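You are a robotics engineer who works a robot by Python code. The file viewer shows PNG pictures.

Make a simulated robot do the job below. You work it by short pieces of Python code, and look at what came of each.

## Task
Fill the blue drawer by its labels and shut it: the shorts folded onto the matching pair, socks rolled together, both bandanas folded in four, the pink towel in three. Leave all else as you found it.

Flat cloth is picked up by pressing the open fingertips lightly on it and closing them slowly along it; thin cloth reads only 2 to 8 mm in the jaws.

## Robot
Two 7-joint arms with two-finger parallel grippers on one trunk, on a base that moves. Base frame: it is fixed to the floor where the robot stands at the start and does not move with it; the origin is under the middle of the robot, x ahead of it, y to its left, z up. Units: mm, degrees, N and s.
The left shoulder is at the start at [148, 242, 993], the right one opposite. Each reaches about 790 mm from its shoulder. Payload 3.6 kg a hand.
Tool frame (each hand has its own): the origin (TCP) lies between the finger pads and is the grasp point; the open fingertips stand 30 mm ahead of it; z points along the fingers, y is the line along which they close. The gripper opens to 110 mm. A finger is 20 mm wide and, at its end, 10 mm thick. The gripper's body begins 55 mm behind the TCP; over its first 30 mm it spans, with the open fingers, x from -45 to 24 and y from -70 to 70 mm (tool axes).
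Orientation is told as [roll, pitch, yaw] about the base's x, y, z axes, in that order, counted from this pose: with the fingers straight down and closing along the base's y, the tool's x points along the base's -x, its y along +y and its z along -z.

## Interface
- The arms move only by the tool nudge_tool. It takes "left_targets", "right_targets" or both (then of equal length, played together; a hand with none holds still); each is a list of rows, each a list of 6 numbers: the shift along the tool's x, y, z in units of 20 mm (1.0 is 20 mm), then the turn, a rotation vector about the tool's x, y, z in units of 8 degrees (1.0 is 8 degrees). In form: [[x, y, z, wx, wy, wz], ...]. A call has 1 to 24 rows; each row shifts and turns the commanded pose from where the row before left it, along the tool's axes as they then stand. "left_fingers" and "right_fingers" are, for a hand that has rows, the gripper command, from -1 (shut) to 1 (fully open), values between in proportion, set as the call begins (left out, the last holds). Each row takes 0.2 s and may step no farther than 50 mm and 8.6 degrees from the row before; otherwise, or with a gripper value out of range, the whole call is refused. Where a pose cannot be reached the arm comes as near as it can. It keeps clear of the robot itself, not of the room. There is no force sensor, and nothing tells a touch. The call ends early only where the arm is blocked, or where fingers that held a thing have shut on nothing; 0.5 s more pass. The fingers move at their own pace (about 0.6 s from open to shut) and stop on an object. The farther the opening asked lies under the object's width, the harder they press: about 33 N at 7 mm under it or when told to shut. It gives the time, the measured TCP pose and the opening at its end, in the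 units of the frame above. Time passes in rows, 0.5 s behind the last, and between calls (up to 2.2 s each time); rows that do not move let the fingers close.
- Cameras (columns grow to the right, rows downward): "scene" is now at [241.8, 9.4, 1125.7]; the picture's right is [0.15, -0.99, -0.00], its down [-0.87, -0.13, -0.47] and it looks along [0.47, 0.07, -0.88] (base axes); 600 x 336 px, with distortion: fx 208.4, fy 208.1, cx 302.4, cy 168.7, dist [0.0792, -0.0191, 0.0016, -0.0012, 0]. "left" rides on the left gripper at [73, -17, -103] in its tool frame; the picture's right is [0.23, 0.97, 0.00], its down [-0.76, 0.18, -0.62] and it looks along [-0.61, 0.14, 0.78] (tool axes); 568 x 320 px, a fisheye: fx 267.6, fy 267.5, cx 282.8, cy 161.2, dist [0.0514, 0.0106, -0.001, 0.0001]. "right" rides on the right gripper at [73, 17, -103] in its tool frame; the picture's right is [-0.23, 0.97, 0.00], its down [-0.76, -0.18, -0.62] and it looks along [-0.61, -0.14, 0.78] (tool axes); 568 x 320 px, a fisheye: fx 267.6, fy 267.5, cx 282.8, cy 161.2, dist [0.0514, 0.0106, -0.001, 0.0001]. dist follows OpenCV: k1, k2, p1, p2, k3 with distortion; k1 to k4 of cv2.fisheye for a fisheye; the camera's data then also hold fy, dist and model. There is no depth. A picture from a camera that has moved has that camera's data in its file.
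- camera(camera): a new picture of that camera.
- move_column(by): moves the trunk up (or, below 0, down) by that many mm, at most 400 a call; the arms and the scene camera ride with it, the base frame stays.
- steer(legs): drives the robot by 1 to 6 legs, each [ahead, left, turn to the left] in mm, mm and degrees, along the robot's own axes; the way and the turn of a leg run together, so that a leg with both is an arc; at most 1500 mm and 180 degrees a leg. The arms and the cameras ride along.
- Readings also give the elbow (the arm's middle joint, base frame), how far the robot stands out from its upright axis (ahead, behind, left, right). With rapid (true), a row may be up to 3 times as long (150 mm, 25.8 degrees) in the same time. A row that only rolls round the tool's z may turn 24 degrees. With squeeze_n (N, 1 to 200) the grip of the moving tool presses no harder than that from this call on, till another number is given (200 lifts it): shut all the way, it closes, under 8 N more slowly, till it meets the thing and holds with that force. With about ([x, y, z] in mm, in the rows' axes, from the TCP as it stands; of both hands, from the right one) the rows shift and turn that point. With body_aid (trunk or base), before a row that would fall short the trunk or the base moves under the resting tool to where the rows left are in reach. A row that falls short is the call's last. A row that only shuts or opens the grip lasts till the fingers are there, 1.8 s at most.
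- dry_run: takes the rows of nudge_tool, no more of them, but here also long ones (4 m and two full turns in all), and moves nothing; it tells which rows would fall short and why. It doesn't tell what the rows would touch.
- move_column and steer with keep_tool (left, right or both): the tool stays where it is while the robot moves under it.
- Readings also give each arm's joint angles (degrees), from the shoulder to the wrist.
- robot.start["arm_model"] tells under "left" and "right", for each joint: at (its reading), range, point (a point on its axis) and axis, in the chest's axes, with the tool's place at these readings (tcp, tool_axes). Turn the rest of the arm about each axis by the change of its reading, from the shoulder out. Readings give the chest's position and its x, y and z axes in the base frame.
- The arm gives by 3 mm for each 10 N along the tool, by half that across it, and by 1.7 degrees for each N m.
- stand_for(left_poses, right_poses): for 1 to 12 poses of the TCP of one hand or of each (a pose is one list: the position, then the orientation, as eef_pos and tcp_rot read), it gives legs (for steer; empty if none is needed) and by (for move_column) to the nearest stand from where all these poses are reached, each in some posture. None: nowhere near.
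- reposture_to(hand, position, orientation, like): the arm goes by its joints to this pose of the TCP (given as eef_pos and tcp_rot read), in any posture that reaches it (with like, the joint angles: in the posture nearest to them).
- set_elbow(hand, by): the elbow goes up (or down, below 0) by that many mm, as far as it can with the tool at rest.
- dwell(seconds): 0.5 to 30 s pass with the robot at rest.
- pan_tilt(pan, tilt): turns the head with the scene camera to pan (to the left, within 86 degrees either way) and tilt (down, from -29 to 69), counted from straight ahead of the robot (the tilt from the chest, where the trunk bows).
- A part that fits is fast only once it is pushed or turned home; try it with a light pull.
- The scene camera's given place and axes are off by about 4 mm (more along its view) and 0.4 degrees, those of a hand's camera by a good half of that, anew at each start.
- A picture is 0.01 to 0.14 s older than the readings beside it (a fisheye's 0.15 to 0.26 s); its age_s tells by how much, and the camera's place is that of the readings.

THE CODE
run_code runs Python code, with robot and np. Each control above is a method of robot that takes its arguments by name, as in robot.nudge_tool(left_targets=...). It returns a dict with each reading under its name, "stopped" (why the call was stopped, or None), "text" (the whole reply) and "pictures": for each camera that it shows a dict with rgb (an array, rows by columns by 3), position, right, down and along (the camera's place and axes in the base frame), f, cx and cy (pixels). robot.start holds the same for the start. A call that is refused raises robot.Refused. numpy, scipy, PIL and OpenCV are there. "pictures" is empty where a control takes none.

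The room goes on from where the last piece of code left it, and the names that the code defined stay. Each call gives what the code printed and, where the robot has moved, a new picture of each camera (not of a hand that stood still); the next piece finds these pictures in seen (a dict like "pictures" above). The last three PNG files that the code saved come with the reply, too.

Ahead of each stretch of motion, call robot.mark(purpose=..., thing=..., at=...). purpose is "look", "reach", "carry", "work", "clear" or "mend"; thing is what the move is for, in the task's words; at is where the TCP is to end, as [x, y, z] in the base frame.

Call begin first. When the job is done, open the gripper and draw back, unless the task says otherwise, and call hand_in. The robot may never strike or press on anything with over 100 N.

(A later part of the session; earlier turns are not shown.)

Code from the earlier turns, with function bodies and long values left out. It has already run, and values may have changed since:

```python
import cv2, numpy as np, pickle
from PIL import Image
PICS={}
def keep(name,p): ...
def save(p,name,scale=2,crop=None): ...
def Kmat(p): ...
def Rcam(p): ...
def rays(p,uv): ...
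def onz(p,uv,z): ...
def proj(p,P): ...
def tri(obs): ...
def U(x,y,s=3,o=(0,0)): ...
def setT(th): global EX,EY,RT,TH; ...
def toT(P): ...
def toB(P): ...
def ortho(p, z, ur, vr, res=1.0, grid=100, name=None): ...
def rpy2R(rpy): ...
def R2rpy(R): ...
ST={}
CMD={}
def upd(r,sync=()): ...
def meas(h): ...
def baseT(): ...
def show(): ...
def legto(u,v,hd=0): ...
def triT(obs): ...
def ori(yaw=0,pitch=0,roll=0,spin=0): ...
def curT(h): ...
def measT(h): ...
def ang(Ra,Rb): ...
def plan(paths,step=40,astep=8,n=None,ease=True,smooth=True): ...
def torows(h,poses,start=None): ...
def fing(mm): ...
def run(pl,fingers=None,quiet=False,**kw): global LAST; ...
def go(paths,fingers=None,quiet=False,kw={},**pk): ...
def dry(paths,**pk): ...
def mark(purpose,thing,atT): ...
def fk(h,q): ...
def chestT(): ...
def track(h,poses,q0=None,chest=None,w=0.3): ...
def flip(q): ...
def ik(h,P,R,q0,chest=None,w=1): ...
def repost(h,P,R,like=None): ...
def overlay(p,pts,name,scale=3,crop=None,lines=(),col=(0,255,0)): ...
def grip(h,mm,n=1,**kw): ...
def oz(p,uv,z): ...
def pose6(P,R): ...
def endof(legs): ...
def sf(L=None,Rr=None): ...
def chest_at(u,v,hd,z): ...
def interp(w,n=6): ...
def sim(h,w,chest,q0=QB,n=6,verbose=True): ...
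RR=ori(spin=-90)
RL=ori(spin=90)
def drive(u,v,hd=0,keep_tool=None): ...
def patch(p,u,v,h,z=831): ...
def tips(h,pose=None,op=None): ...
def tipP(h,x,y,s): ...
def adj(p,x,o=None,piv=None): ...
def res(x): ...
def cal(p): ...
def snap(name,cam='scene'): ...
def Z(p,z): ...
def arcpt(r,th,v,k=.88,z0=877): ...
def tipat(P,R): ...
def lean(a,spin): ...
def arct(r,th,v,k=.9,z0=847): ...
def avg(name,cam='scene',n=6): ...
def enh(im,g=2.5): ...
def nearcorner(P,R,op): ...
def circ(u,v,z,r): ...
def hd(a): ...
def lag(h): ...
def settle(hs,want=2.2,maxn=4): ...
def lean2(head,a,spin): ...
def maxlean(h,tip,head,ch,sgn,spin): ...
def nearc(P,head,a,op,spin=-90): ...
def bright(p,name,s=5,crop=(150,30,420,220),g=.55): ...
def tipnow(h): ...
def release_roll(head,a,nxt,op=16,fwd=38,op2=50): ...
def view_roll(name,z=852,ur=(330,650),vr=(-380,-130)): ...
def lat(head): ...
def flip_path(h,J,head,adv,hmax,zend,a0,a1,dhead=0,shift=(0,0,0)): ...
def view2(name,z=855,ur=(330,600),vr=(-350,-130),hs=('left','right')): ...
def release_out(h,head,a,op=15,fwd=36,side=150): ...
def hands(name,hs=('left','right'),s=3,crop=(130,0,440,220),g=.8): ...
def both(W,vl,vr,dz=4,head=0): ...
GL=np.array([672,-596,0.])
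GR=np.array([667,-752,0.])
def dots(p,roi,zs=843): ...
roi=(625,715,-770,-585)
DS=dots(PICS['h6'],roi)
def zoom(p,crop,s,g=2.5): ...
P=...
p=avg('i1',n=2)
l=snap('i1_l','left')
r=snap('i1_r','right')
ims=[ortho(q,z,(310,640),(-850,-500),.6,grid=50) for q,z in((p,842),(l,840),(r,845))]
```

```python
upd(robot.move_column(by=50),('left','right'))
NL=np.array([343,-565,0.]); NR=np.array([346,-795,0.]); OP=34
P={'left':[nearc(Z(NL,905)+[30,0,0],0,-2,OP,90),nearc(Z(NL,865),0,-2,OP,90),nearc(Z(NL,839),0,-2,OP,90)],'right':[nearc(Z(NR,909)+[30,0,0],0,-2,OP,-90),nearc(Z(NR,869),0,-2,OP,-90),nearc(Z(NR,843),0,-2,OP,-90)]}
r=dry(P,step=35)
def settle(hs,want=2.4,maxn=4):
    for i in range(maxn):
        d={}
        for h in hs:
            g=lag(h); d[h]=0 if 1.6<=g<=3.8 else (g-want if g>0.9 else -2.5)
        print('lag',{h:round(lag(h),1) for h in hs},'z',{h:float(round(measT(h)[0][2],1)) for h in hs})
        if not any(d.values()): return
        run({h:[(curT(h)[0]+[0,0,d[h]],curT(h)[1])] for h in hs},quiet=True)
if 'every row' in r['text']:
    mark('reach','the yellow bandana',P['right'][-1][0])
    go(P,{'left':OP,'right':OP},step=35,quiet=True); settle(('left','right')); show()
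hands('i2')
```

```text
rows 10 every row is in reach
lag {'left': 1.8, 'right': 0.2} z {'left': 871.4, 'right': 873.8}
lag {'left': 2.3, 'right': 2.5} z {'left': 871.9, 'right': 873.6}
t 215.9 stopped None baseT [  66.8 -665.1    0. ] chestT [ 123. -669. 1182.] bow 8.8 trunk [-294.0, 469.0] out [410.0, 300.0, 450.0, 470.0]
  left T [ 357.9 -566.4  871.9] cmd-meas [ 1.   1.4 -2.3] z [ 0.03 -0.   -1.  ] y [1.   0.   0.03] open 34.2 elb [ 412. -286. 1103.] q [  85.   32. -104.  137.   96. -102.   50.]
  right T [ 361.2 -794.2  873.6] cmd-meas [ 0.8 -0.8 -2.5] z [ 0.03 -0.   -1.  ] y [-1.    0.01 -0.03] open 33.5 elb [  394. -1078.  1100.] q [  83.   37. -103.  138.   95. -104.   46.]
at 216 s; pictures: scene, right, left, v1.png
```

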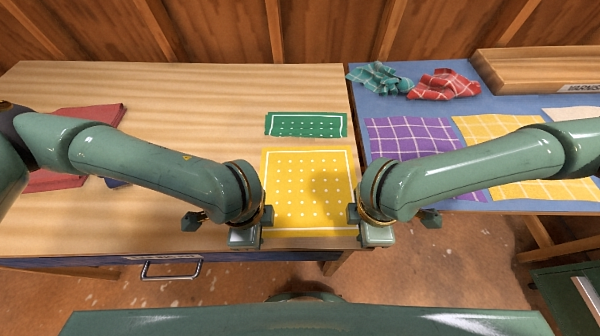

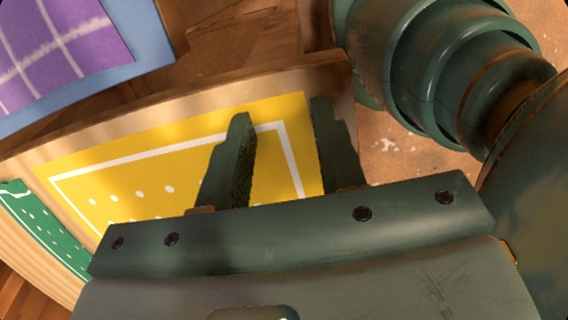

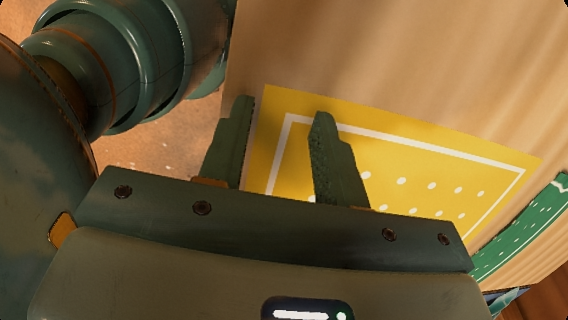

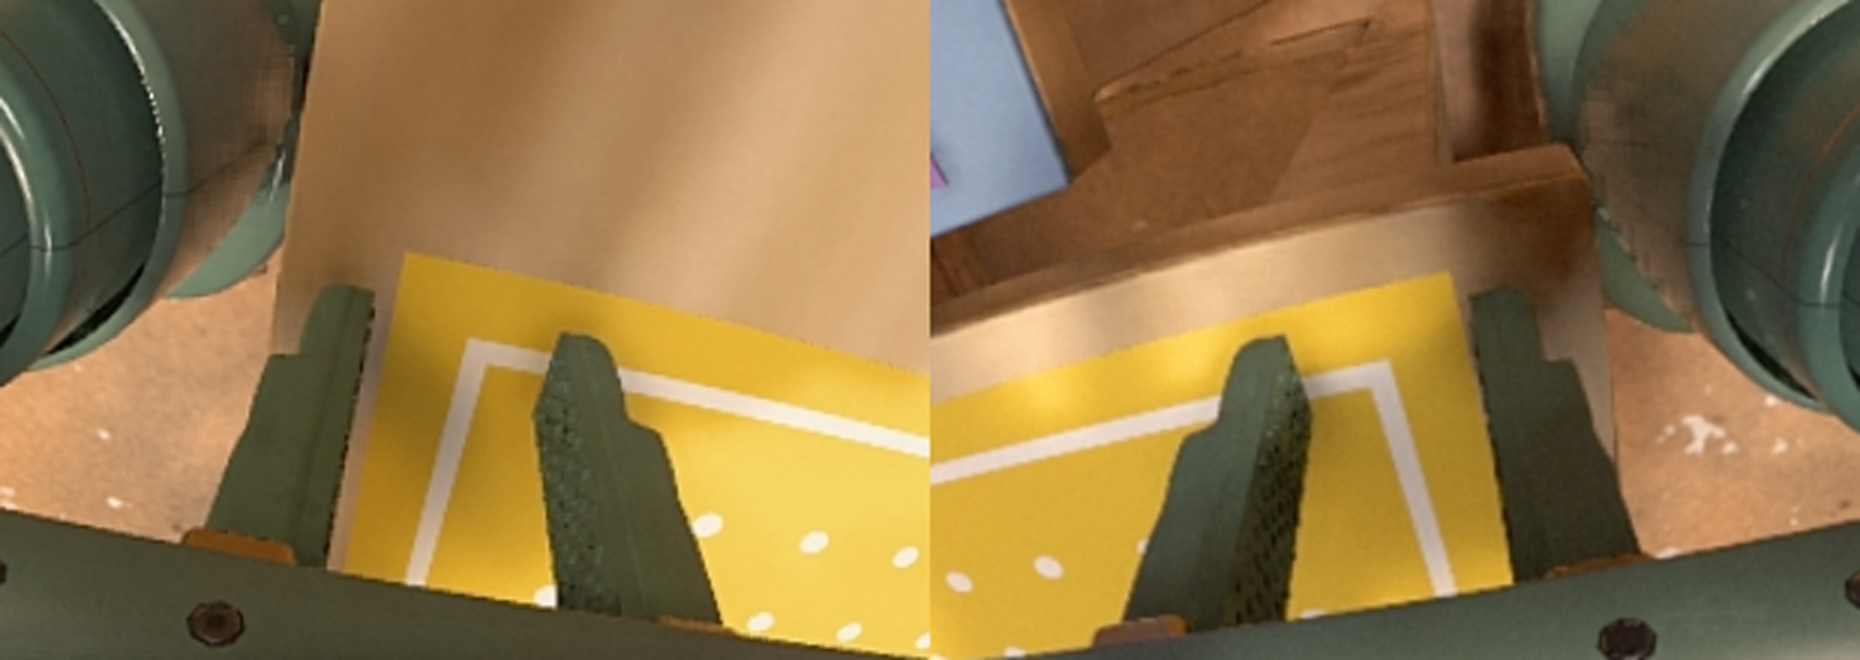

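```python
mark('work','the yellow bandana',curT('right')[0])
grip(('left','right'),0,squeeze_n=14)
hands('i3',crop=(200,40,370,160),s=5)
p=avg('i3',n=2); ortho(p,842,(310,640),(-850,-500),.4,grid=50,name='o1.png');
```

```text
t 221.1 stopped None baseT [  66.8 -665.1    0. ] chestT [ 123. -669. 1182.] bow 8.8 trunk [-294.0, 469.0] out [410.0, 300.0, 450.0, 480.0]
  left T [ 358.3 -566.2  872.4] cmd-meas [ 0.6  1.2 -2.8] z [ 0.03 -0.   -1.  ] y [1.   0.   0.03] open 0.0 elb [ 413. -286. 1104.] q [  85.   32. -104.  137.   96. -102.   49.]
  right T [ 361.2 -794.   873.7] cmd-meas [ 0.8 -1.  -2.6] z [ 0.04  0.   -1.  ] y [-1.    0.   -0.04] open 0.0 elb [  394. -1080.  1100.] q [  83.   38. -102.  139.   95. -104.   46.]
at 221 s; pictures: scene, right, left, v1.png, o1.png
```

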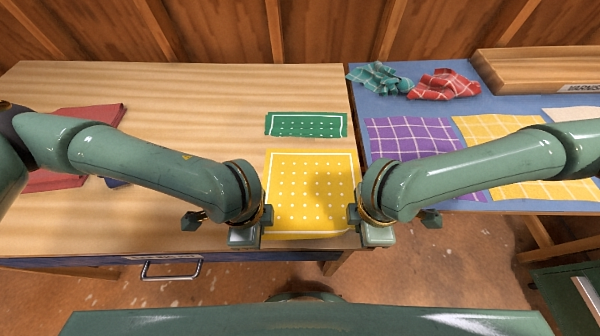

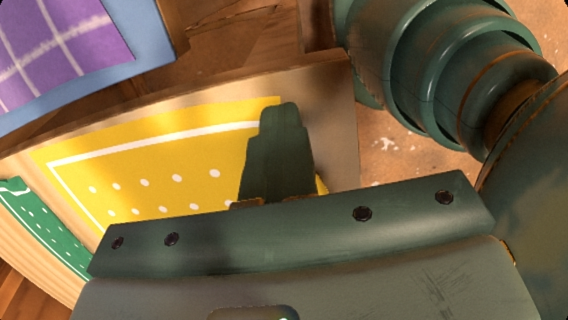

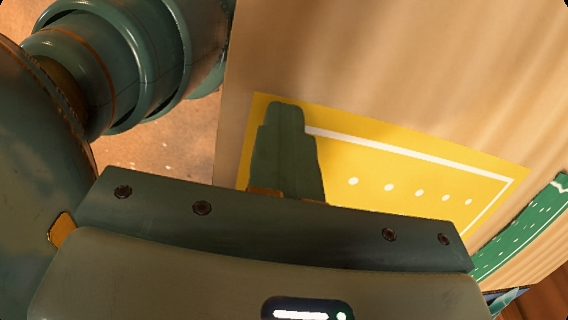

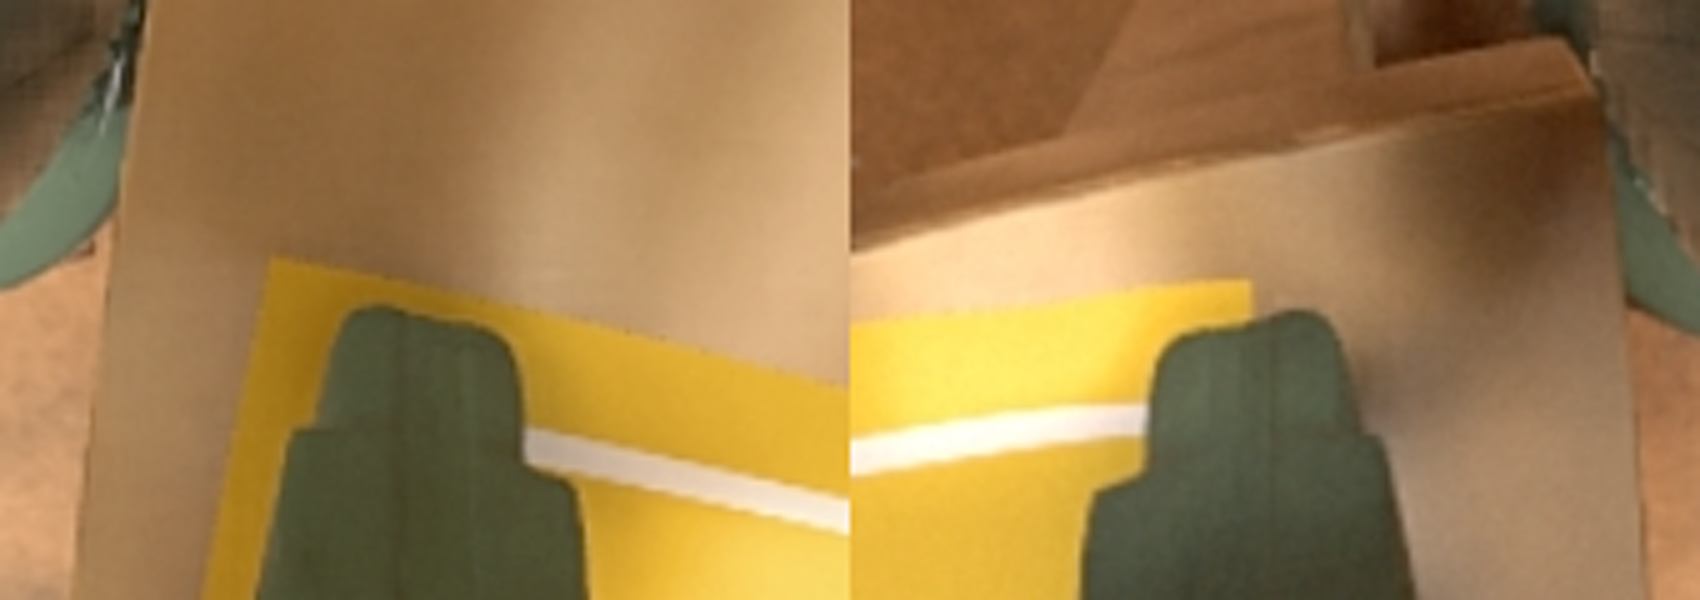

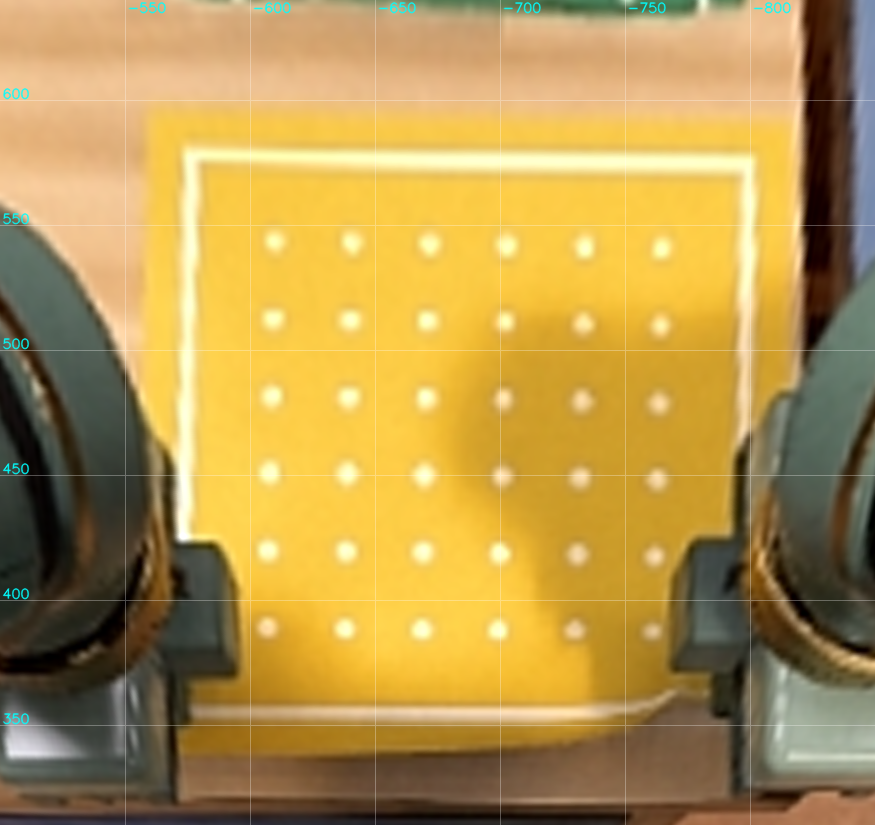

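```python
mark('mend','the yellow bandana',(468,-800,915))
grip(('left','right'),34,n=2,quiet=True,squeeze_n=200)
a,b=curT('left')[0],curT('right')[0]
go({'left':[(Z(a,900),RL),((468,-560,925),RL)],'right':[(Z(b,903),RR),((468,-805,928),RR)]},quiet=True)
p=avg('i4',n=2); l=snap('i4_l','left'); r=snap('i4_r','right')
ims=[ortho(q,z,(310,640),(-850,-500),.6,grid=50) for q,z in((p,842),(l,840),(r,844))]
Image.fromarray(np.concatenate(ims,1)).save('o1.png'); hands('i4')
```

```text
at 223 s; pictures: scene, right, left, o1.png, v1.png
```

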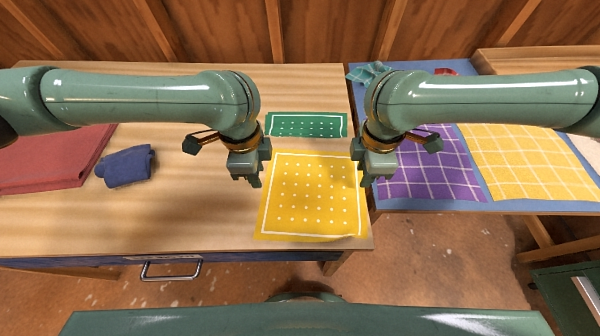

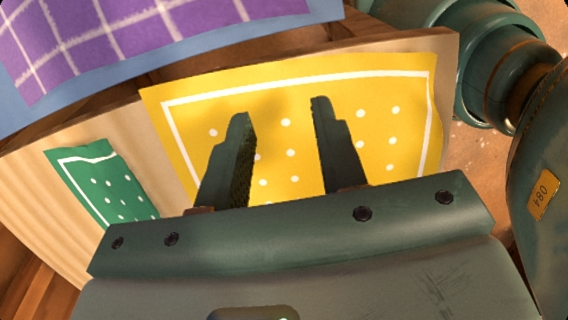

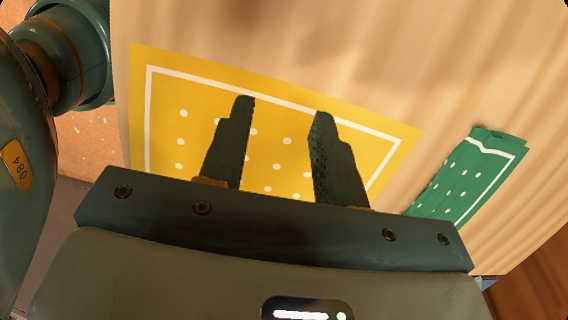

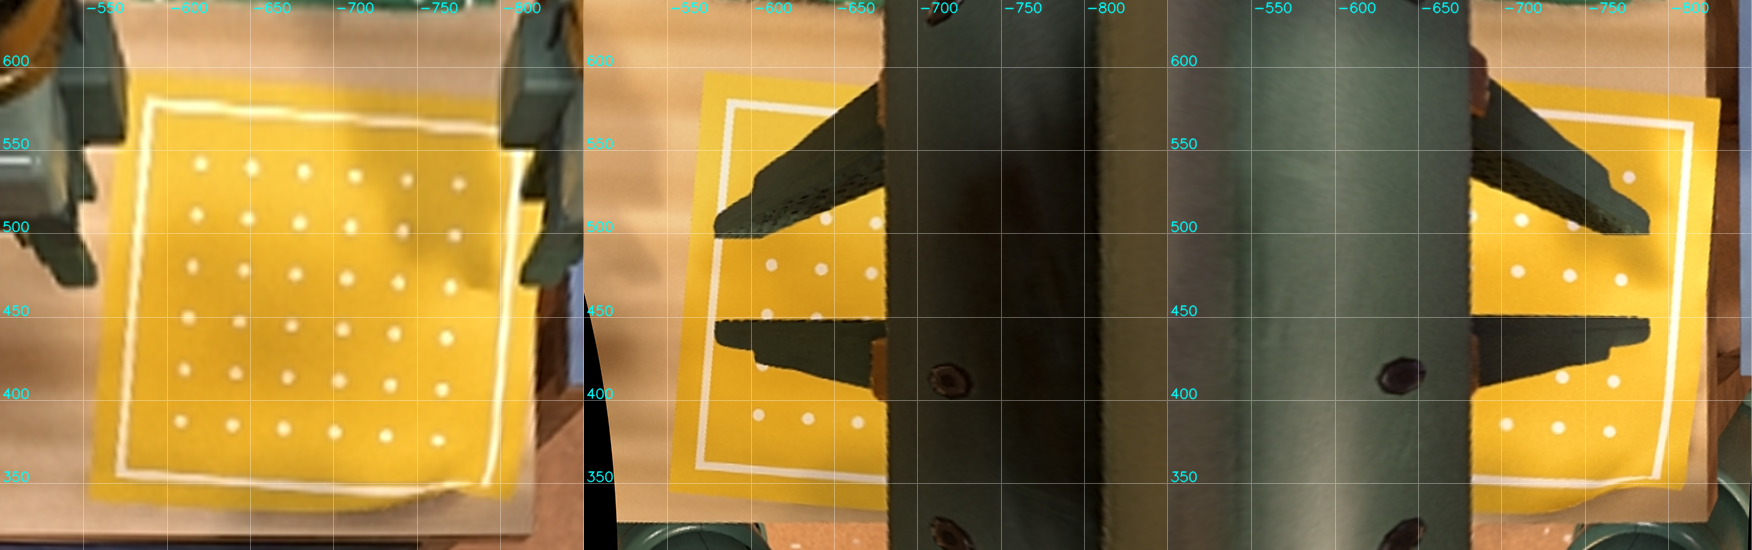

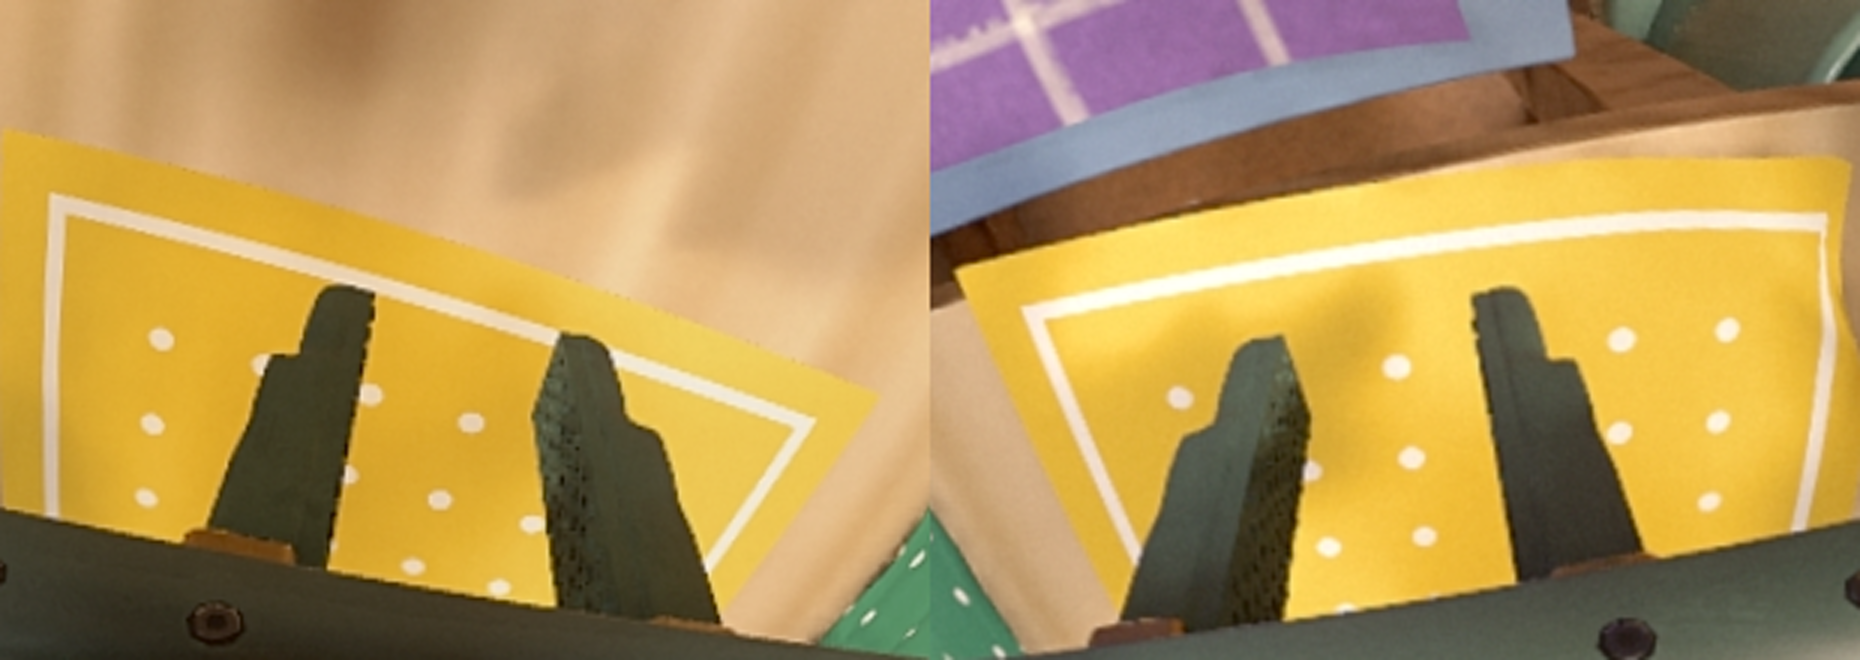

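```python
HY=-4.2
GL=np.array([469,-579,0.]); GR=np.array([454.5,-802,0.]); RLg,RRg=lean2(HY,0,90),lean2(HY,0,-90)
mark('reach','the yellow bandana',Z(GR,872))
go({'left':[(Z(GL,890),RLg),(Z(GL,868.5),RLg)],'right':[(Z(GR,893),RRg),(Z(GR,871.5),RRg)]},{'left':72,'right':72},step=18,quiet=True); settle(('left','right'))
mark('work','the yellow bandana',Z(GR,872))
grip(('left','right'),0,squeeze_n=12,quiet=True)
if max(ST['left_opening'],ST['right_opening'])>8: grip(('left','right'),0,quiet=True)
show(); hands('i5',crop=(170,30,410,170),s=4); p=avg('i5',n=2); ortho(p,842,(330,600),(-850,-520),.35,grid=50,name='o1.png');
```

```text
lag {'left': 2.3, 'right': 2.5} z {'left': 870.8, 'right': 874.0}
t 230.5 stopped None baseT [  66.8 -665.1    0. ] chestT [ 123. -669. 1181.] bow 8.8 trunk [-294.0, 469.0] out [460.0, 300.0, 430.0, 480.0]
  left T [ 468.5 -579.9  870.5] cmd-meas [ 0.5  0.9 -2. ] z [-0.01 -0.   -1.  ] y [ 1.   -0.07 -0.01] open 1.8 elb [ 419. -298. 1104.] q [  84.   30.  -96.  113.  104. -100.   22.]
  right T [ 453.9 -801.3  874. ] cmd-meas [ 0.6 -0.7 -2.5] z [ 0.01  0.01 -1.  ] y [-1.    0.07 -0.01] open 1.8 elb [  395. -1082.  1110.] q [ 84.  38. -97. 121. 102. -99.  28.]
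at 231 s; pictures: scene, right, left, v1.png, o1.png
```

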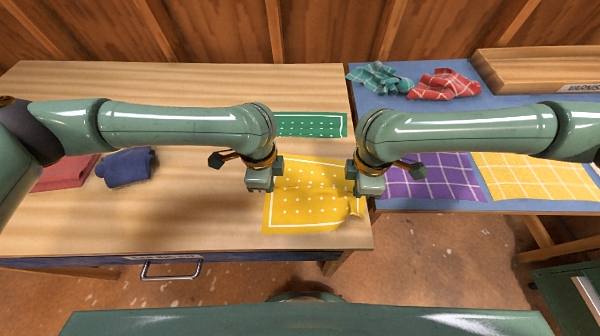

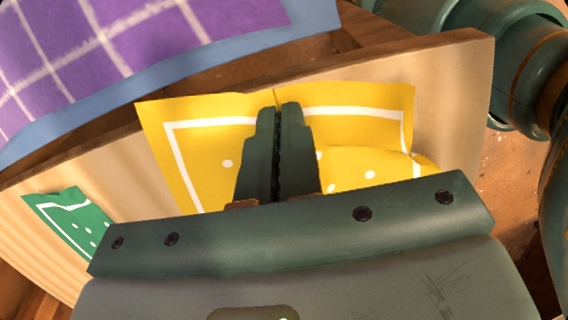

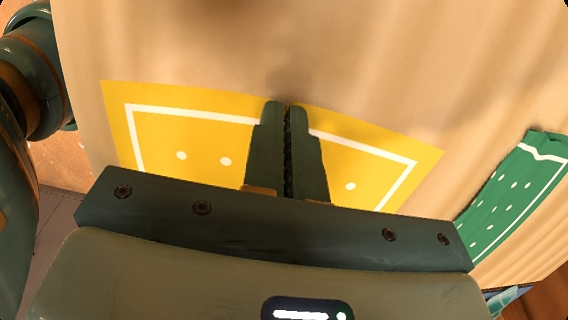

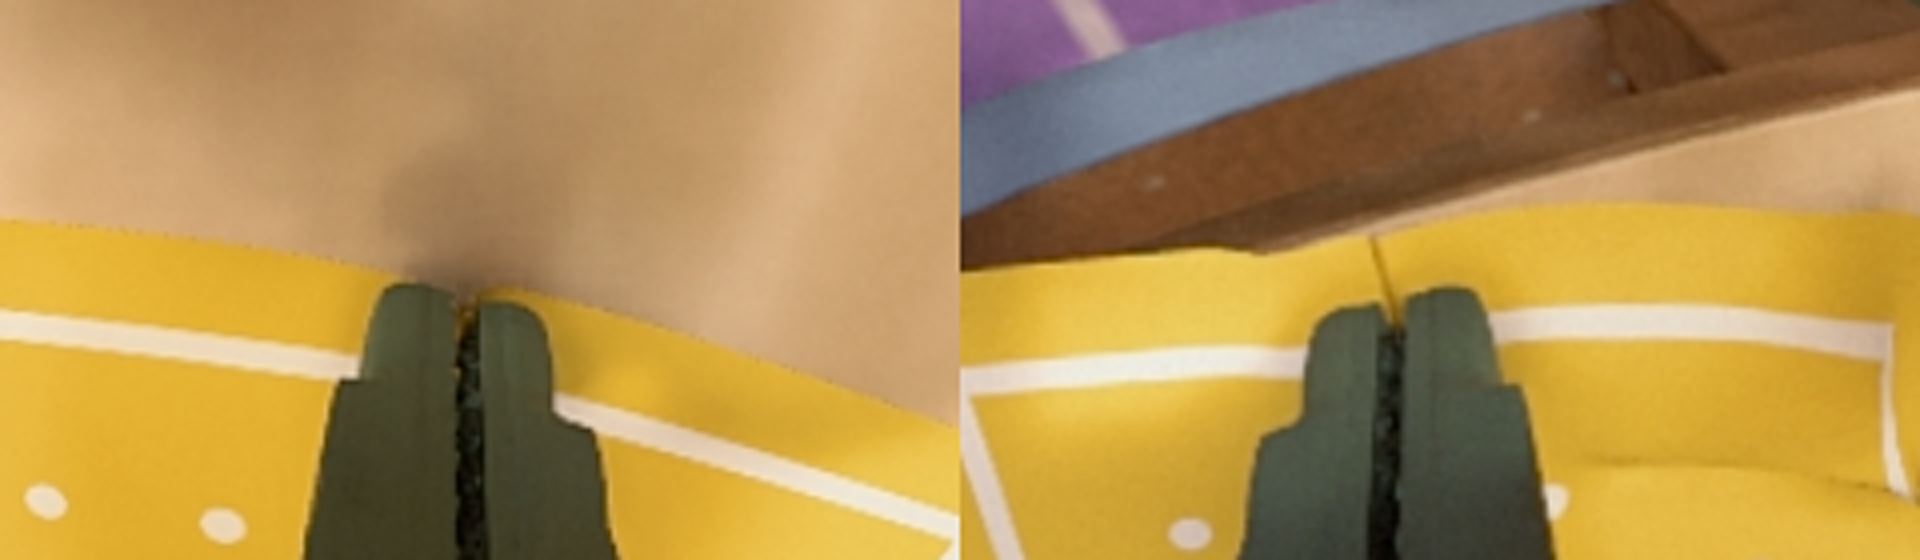

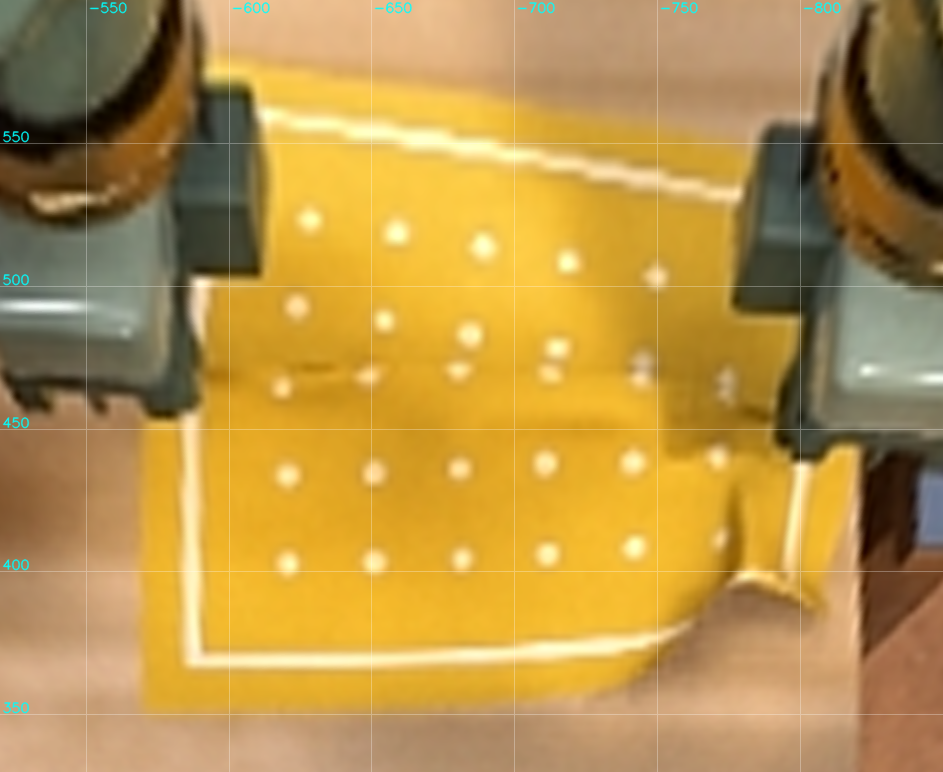

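```python
mark('work','the yellow bandana',(500,-790,1010))
P={'left':[(Z(GL,930),RLg),((520,-560,1010),RL)],'right':[(Z(GR,934),RRg),((520,-785,1013),RR)]}
go(P,{'left':0,'right':0},step=25,kw={'squeeze_n':30})
hands('i6',crop=(170,20,410,170),s=4); p=avg('i6',n=3); save(p,'v2.png',6,(220,110,410,240))
```

```text
t 232.6 stopped None baseT [  66.8 -665.1    0. ] chestT [ 124. -669. 1181.] bow 8.8 trunk [-294.0, 469.0] out [510.0, 300.0, 440.0, 440.0]
  left T [ 520.  -560.8 1010.7] cmd-meas [-0.   0.8 -0.7] z [-0.01 -0.01 -1.  ] y [ 1.   -0.   -0.01] open 1.8 elb [ 423. -287. 1200.] q [ 103.   32.  -91.  108.  129. -109.   21.]
  right T [ 518.6 -785.  1014.6] cmd-meas [ 1.4 -0.  -1.6] z [ 0.  0. -1.] y [-1.    0.01 -0.  ] open 1.8 elb [  418. -1057.  1199.] q [ 103.   33.  -90.  109.  130. -111.   22.]
at 234 s; pictures: scene, right, left, v1.png, v2.png
```

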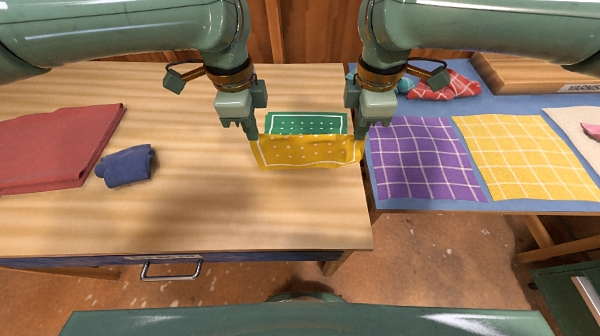

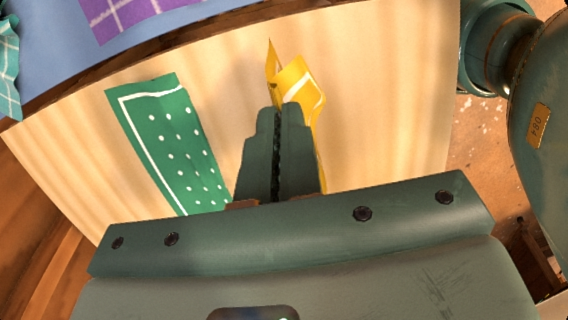

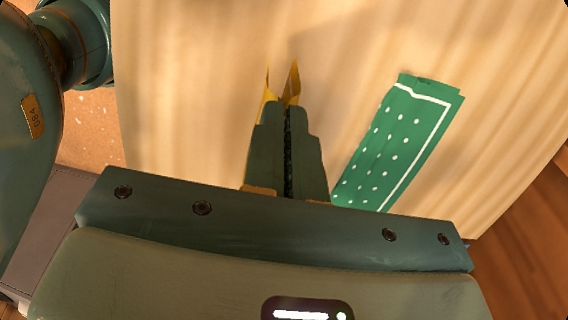

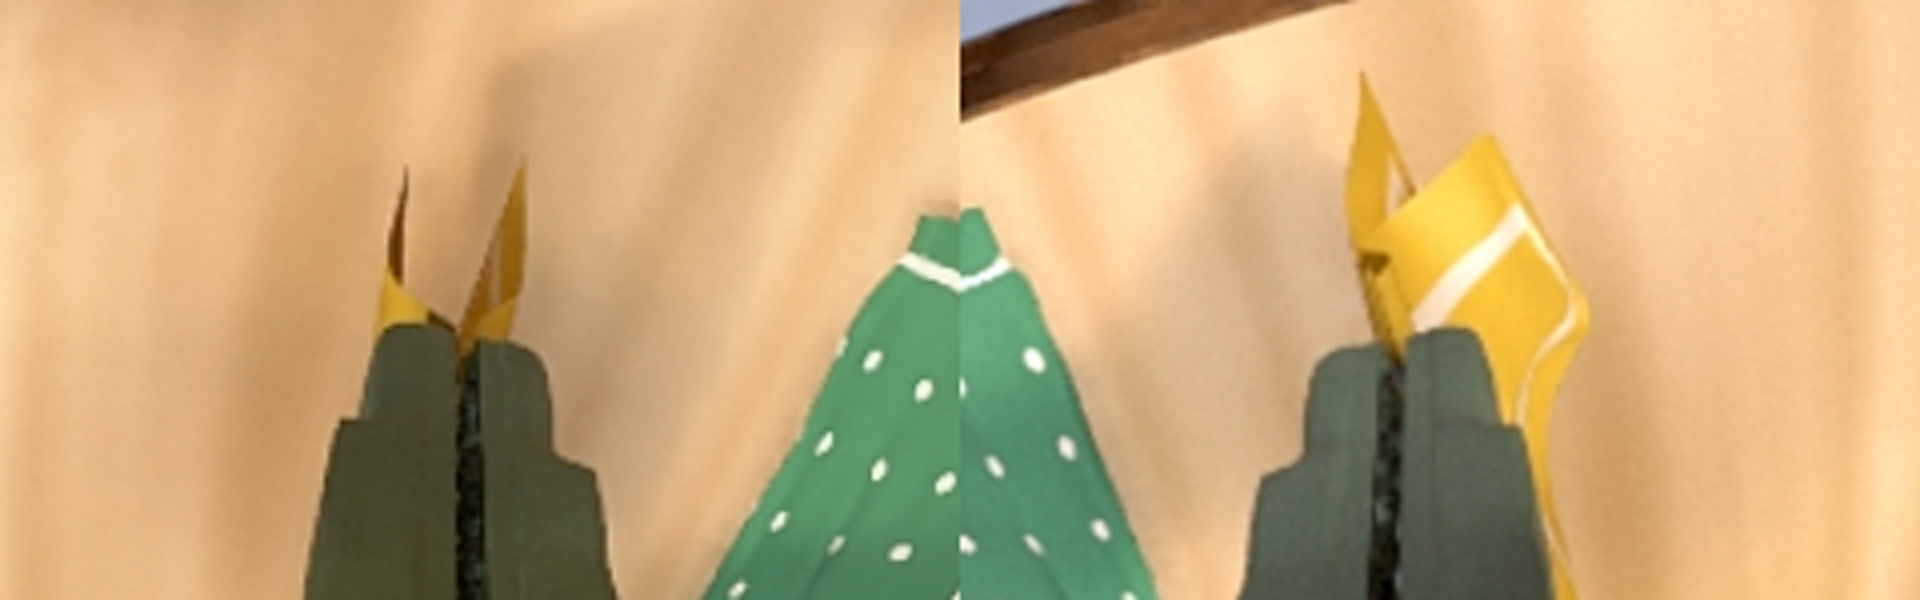

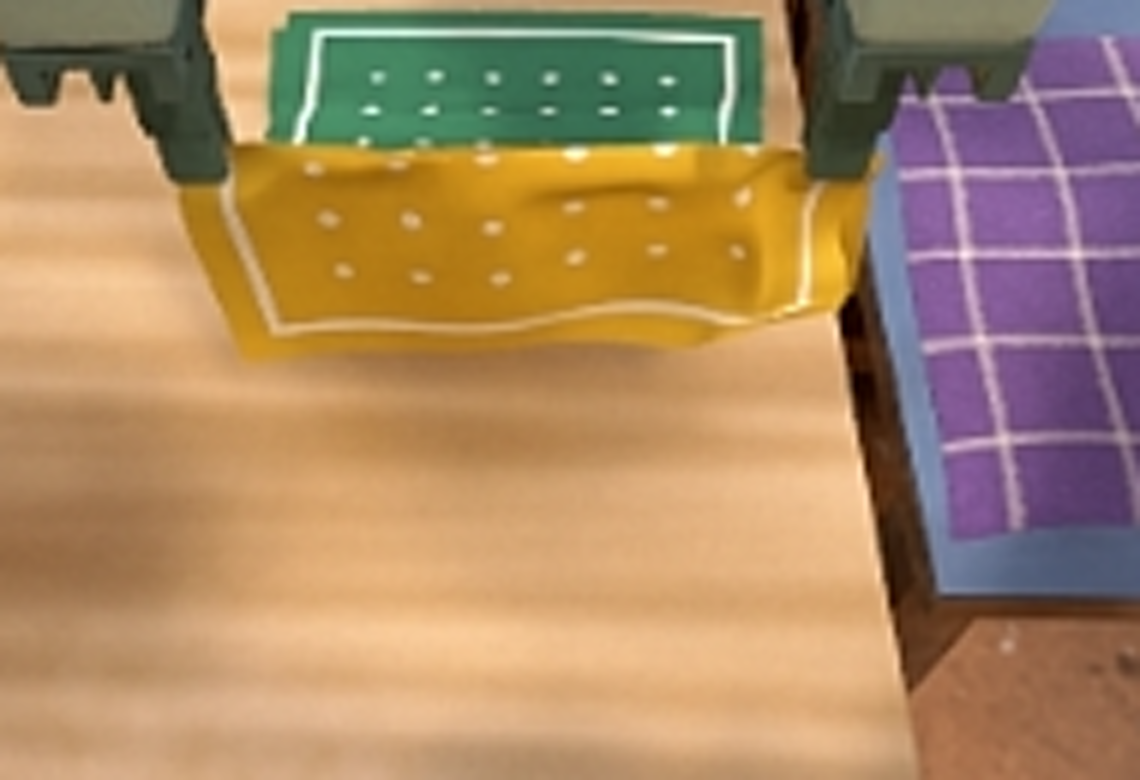

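```python
W=[(575,965,-3),(555,925,-10),(515,882,-22),(470,859,-32),(432,852,-35)]
P=both(W,-312,-537,dz=3.5)
r=dry(P,step=28)
if 'every row' in r['text']:
    mark('work','the yellow bandana',P['right'][-1][0]); go(P,step=28,quiet=True)
    mark('clear','the yellow bandana',(420,-560,930))
    run(both([(432,852,-35),(420,852,-33),(406,853,-30),(394,858,-26)],-312,-537,dz=3.5),{'left':12,'right':12},squeeze_n=200,quiet=True)
    go({'left':[tipat((400,-312,890),lean2(0,-18,90)),tipat((640,-520,925),RL)],'right':[tipat((400,-545,893),lean2(0,-18,-90)),tipat((640,-800,929),RR)]},{'left':64,'right':64},step=45)
p=avg('i7',n=3); Image.fromarray(enh(ortho(p,843,(330,790),(-850,-240),.4,grid=50),1.4)).save('o1.png')
```

```text
rows 18 every row is in reach
t 240.0 stopped None baseT [  66.9 -665.1   -0.1] chestT [ 124. -669. 1181.] bow 8.8 trunk [-294.0, 469.0] out [430.0, 300.0, 620.0, 310.0]
  left T [ 413.3 -310.7  886. ] cmd-meas [ 226.7 -209.3   69. ] z [ 0.54 -0.   -0.84] y [ 0.84 -0.    0.54] open 61.9 elb [ 144. -114. 1179.] q [ 61.  96. -91. 144.  40. -60.  -0.]
  right T [ 404.8 -538.6  895.2] cmd-meas [ 235.2 -261.4   63.8] z [ 0.51  0.   -0.86] y [-0.86 -0.   -0.51] open 63.4 elb [ 428. -794. 1126.] q [  90.  -17. -107.  102.   91. -115.   71.]
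at 240 s; pictures: scene, right, left, o1.png
```

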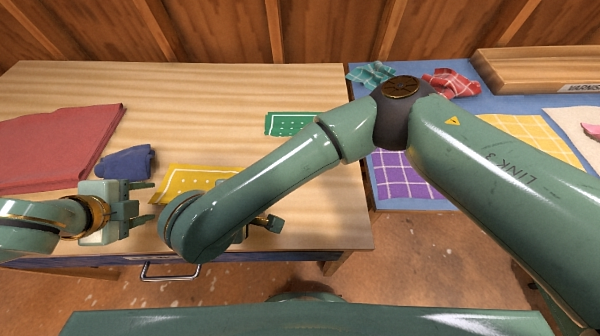

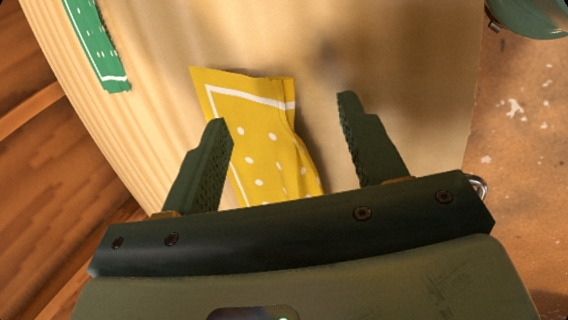

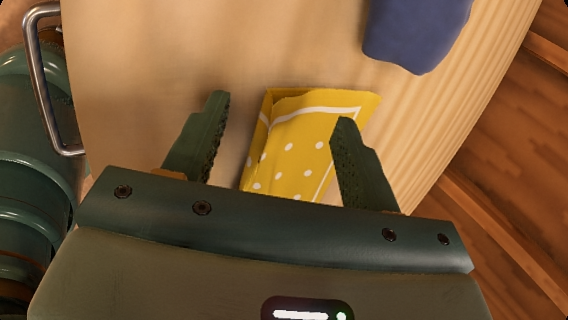

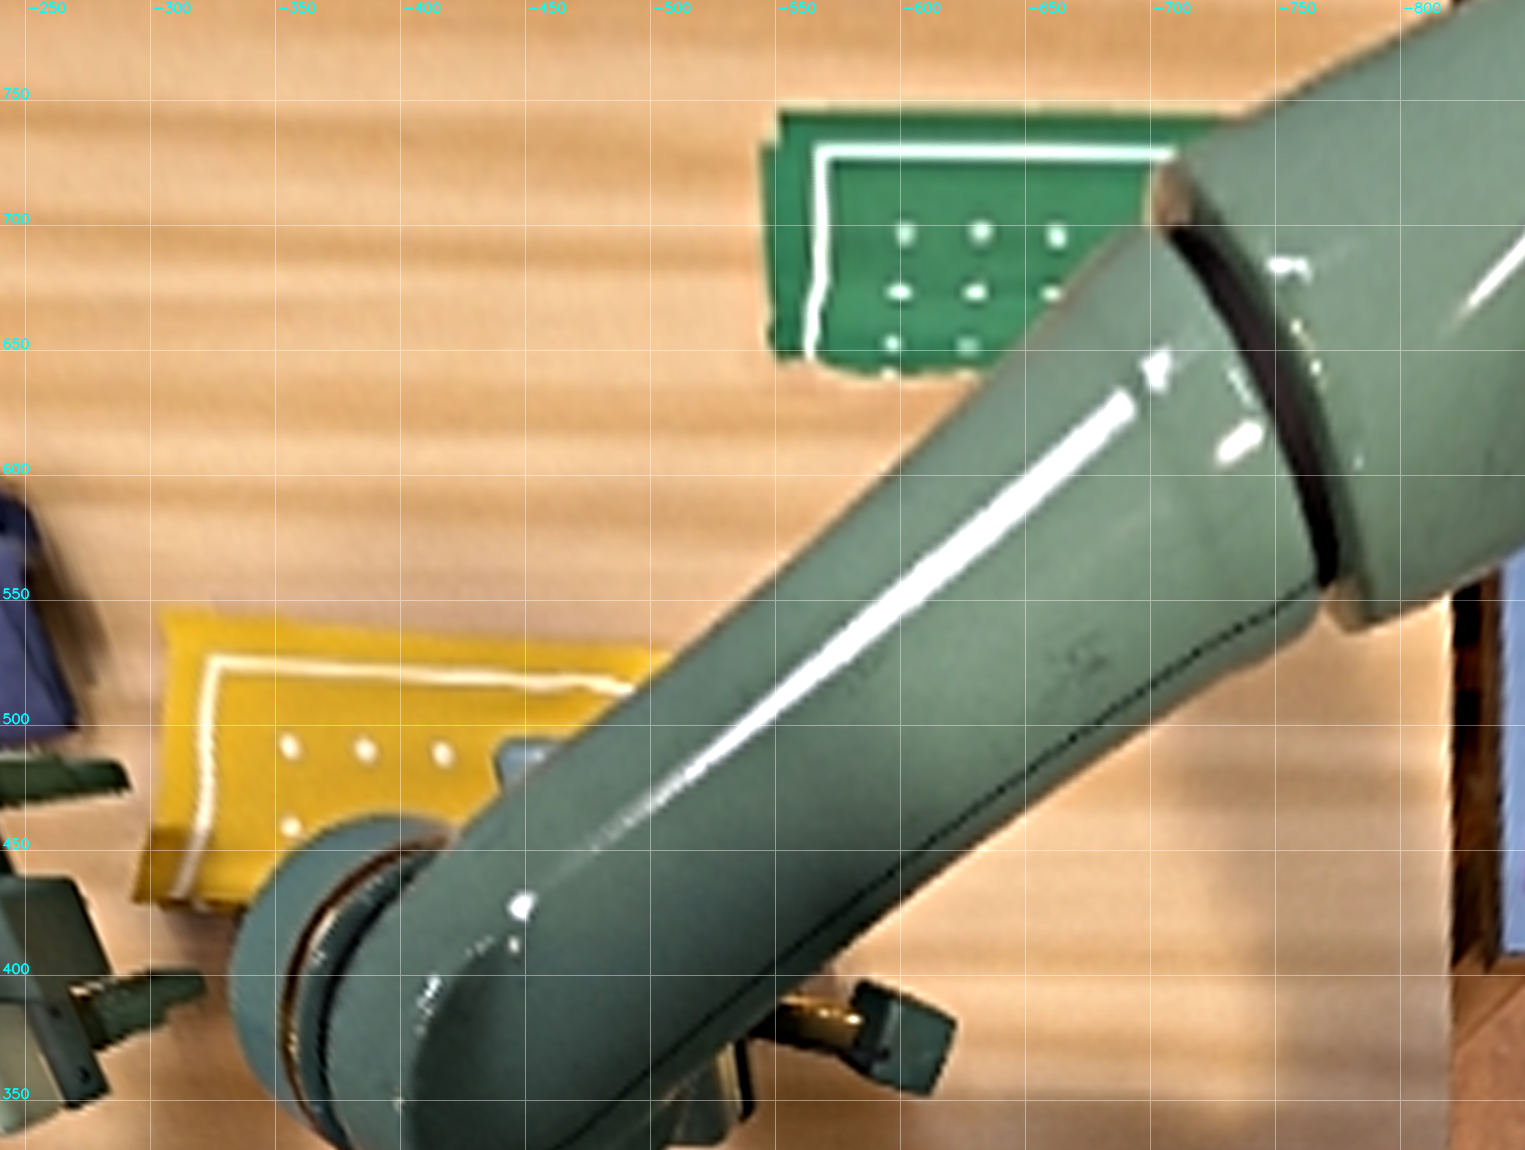

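```python
print({k:v for k,v in LAST.items() if k not in('pictures','text')}.keys()); print(LAST['text'][:200]); print('...'); print(LAST['text'][-700:])
```

```text
dict_keys(['stopped', 'time', 'left_eef_pos', 'left_tcp_rot', 'left_opening', 'left_joint angles', 'left_elbow', 'left hand out of reach, approached as far as the arm can', 'right_eef_pos', 'right_tcp_rot', 'right_opening', 'right_joint angles', 'right_elbow', "left joints allow a turn about the tool's z of", "right joints allow a turn about the tool's z of", 'trunk travel left (down, up)', 'robot x, y, heading', 'stands out', 'chest position', 'chest axes', 'head pan, tilt'])
time: 240.0
left_eef_pos: [495.4, -148.0, 886.0]
left_tcp_rot: [32.8, 0.0, -69.9]
left_opening: 61.9
left_joint angles: [60.9, 95.6, -90.6, 143.9, 40.4, -59.6, -0.1]
left_elbow: [174.1, -56.9, 1179.2]
...
w 1: joint 4 at its end (1 is at the shoulder); short by 8.0 mm and 1.0 degrees)
right_eef_pos: [566.5, -364.7, 895.2]
right_tcp_rot: [-30.5, -0.1, 110.5]
right_opening: 63.4
right_joint angles: [90.2, -17.0, -107.1, 102.0, 91.2, -115.4, 71.4]
right_elbow: [676.9, -596.2, 1126.1]
left joints allow a turn about the tool's z of: [170.0, -170.0]
right joints allow a turn about the tool's z of: [100.0, -240.0]
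trunk travel left (down, up): [-294.0, 469.0]
robot x, y, heading: [293.5, -600.6, 20.2]
stands out: [430.0, 300.0, 620.0, 310.0]
chest position: [348.3, -584.3, 1181.0]
chest axes: [[0.9278, 0.3402, -0.1534], [-0.3443, 0.9389, -0.0001], [0.144, 0.0529, 0.9882]]
head pan, tilt: [0.0, 58.0]
at 240 s; pictures: none, as the robot has not moved
```

```python
def run(pl,fingers=None,quiet=False,**kw):
    global LAST
    N=len(next(iter(pl.values()))); k=int(np.ceil(N/24)); cuts=np.linspace(0,N,k+1).round().astype(int)
    for a,b in zip(cuts[:-1],cuts[1:]):
        args={h+'_targets':torows(h,o[a:b]) for h,o in pl.items()}
        if fingers and a==0:
            for h,mm in fingers.items(): args[h+'_fingers']=fing(mm)
        r=upd(robot.nudge_tool(**args,**kw)); LAST=r
        for h,o in pl.items(): CMD[h]=(toB(o[b-1][0]),RT@o[b-1][1])
        short=[(k_,v) for k_,v in r.items() if 'out of reach' in k_]
        if r['stopped'] or short:
            for h in pl: CMD[h]=meas(h)
            show(); raise RuntimeError('ENDED EARLY %s %s'%(r['stopped'],short))
    if not quiet: show()
    return r
def sync(*hs):
    for h in hs or('left','right'): CMD[h]=meas(h)
def ok(P,**k): return 'every row' in dry(P,**k)['text']
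def safe(P,fingers=None,kw={},quiet=False,**pk):
    if not ok(P,**pk): raise RuntimeError('not in reach')
    return go(P,fingers,quiet,kw,**pk)
sync()
mark('clear','the yellow bandana',(690,-770,935))
P={'left':[tipat((450,-312,900),lean2(0,-20,90)),((690,-575,935),RL)],'right':[tipat((440,-545,905),lean2(0,-20,-90)),((690,-790,939),RR)]}
safe(P,{'left':58,'right':58},step=45); sync()
p=avg('i8',n=3); Image.fromarray(enh(ortho(p,843,(330,790),(-850,-240),.4,grid=50),1.4)).save('o1.png'); hands('i8')
```

```text
rows 15 every row is in reach
t 243.9 stopped None baseT [  66.8 -665.2    0. ] chestT [ 124. -669. 1180.] bow 8.8 trunk [-294.0, 469.0] out [680.0, 300.0, 330.0, 360.0]
  left T [ 688.4 -574.7  930. ] cmd-meas [ 1.6 -0.3  5. ] z [-0.01 -0.   -1.  ] y [ 1.    0.01 -0.01] open 58.0 elb [ 452. -409. 1128.] q [  89.    9.  -80.   50.  113. -110.  -14.]
  right T [ 688.2 -791.6  939. ] cmd-meas [ 1.8  1.6 -0. ] z [ 0. -0. -1.] y [-1.  0. -0.] open 57.6 elb [ 448. -954. 1124.] q [  88.   13.  -76.   55.  112. -113.  -13.]
at 244 s; pictures: scene, right, left, o1.png, v1.png
```

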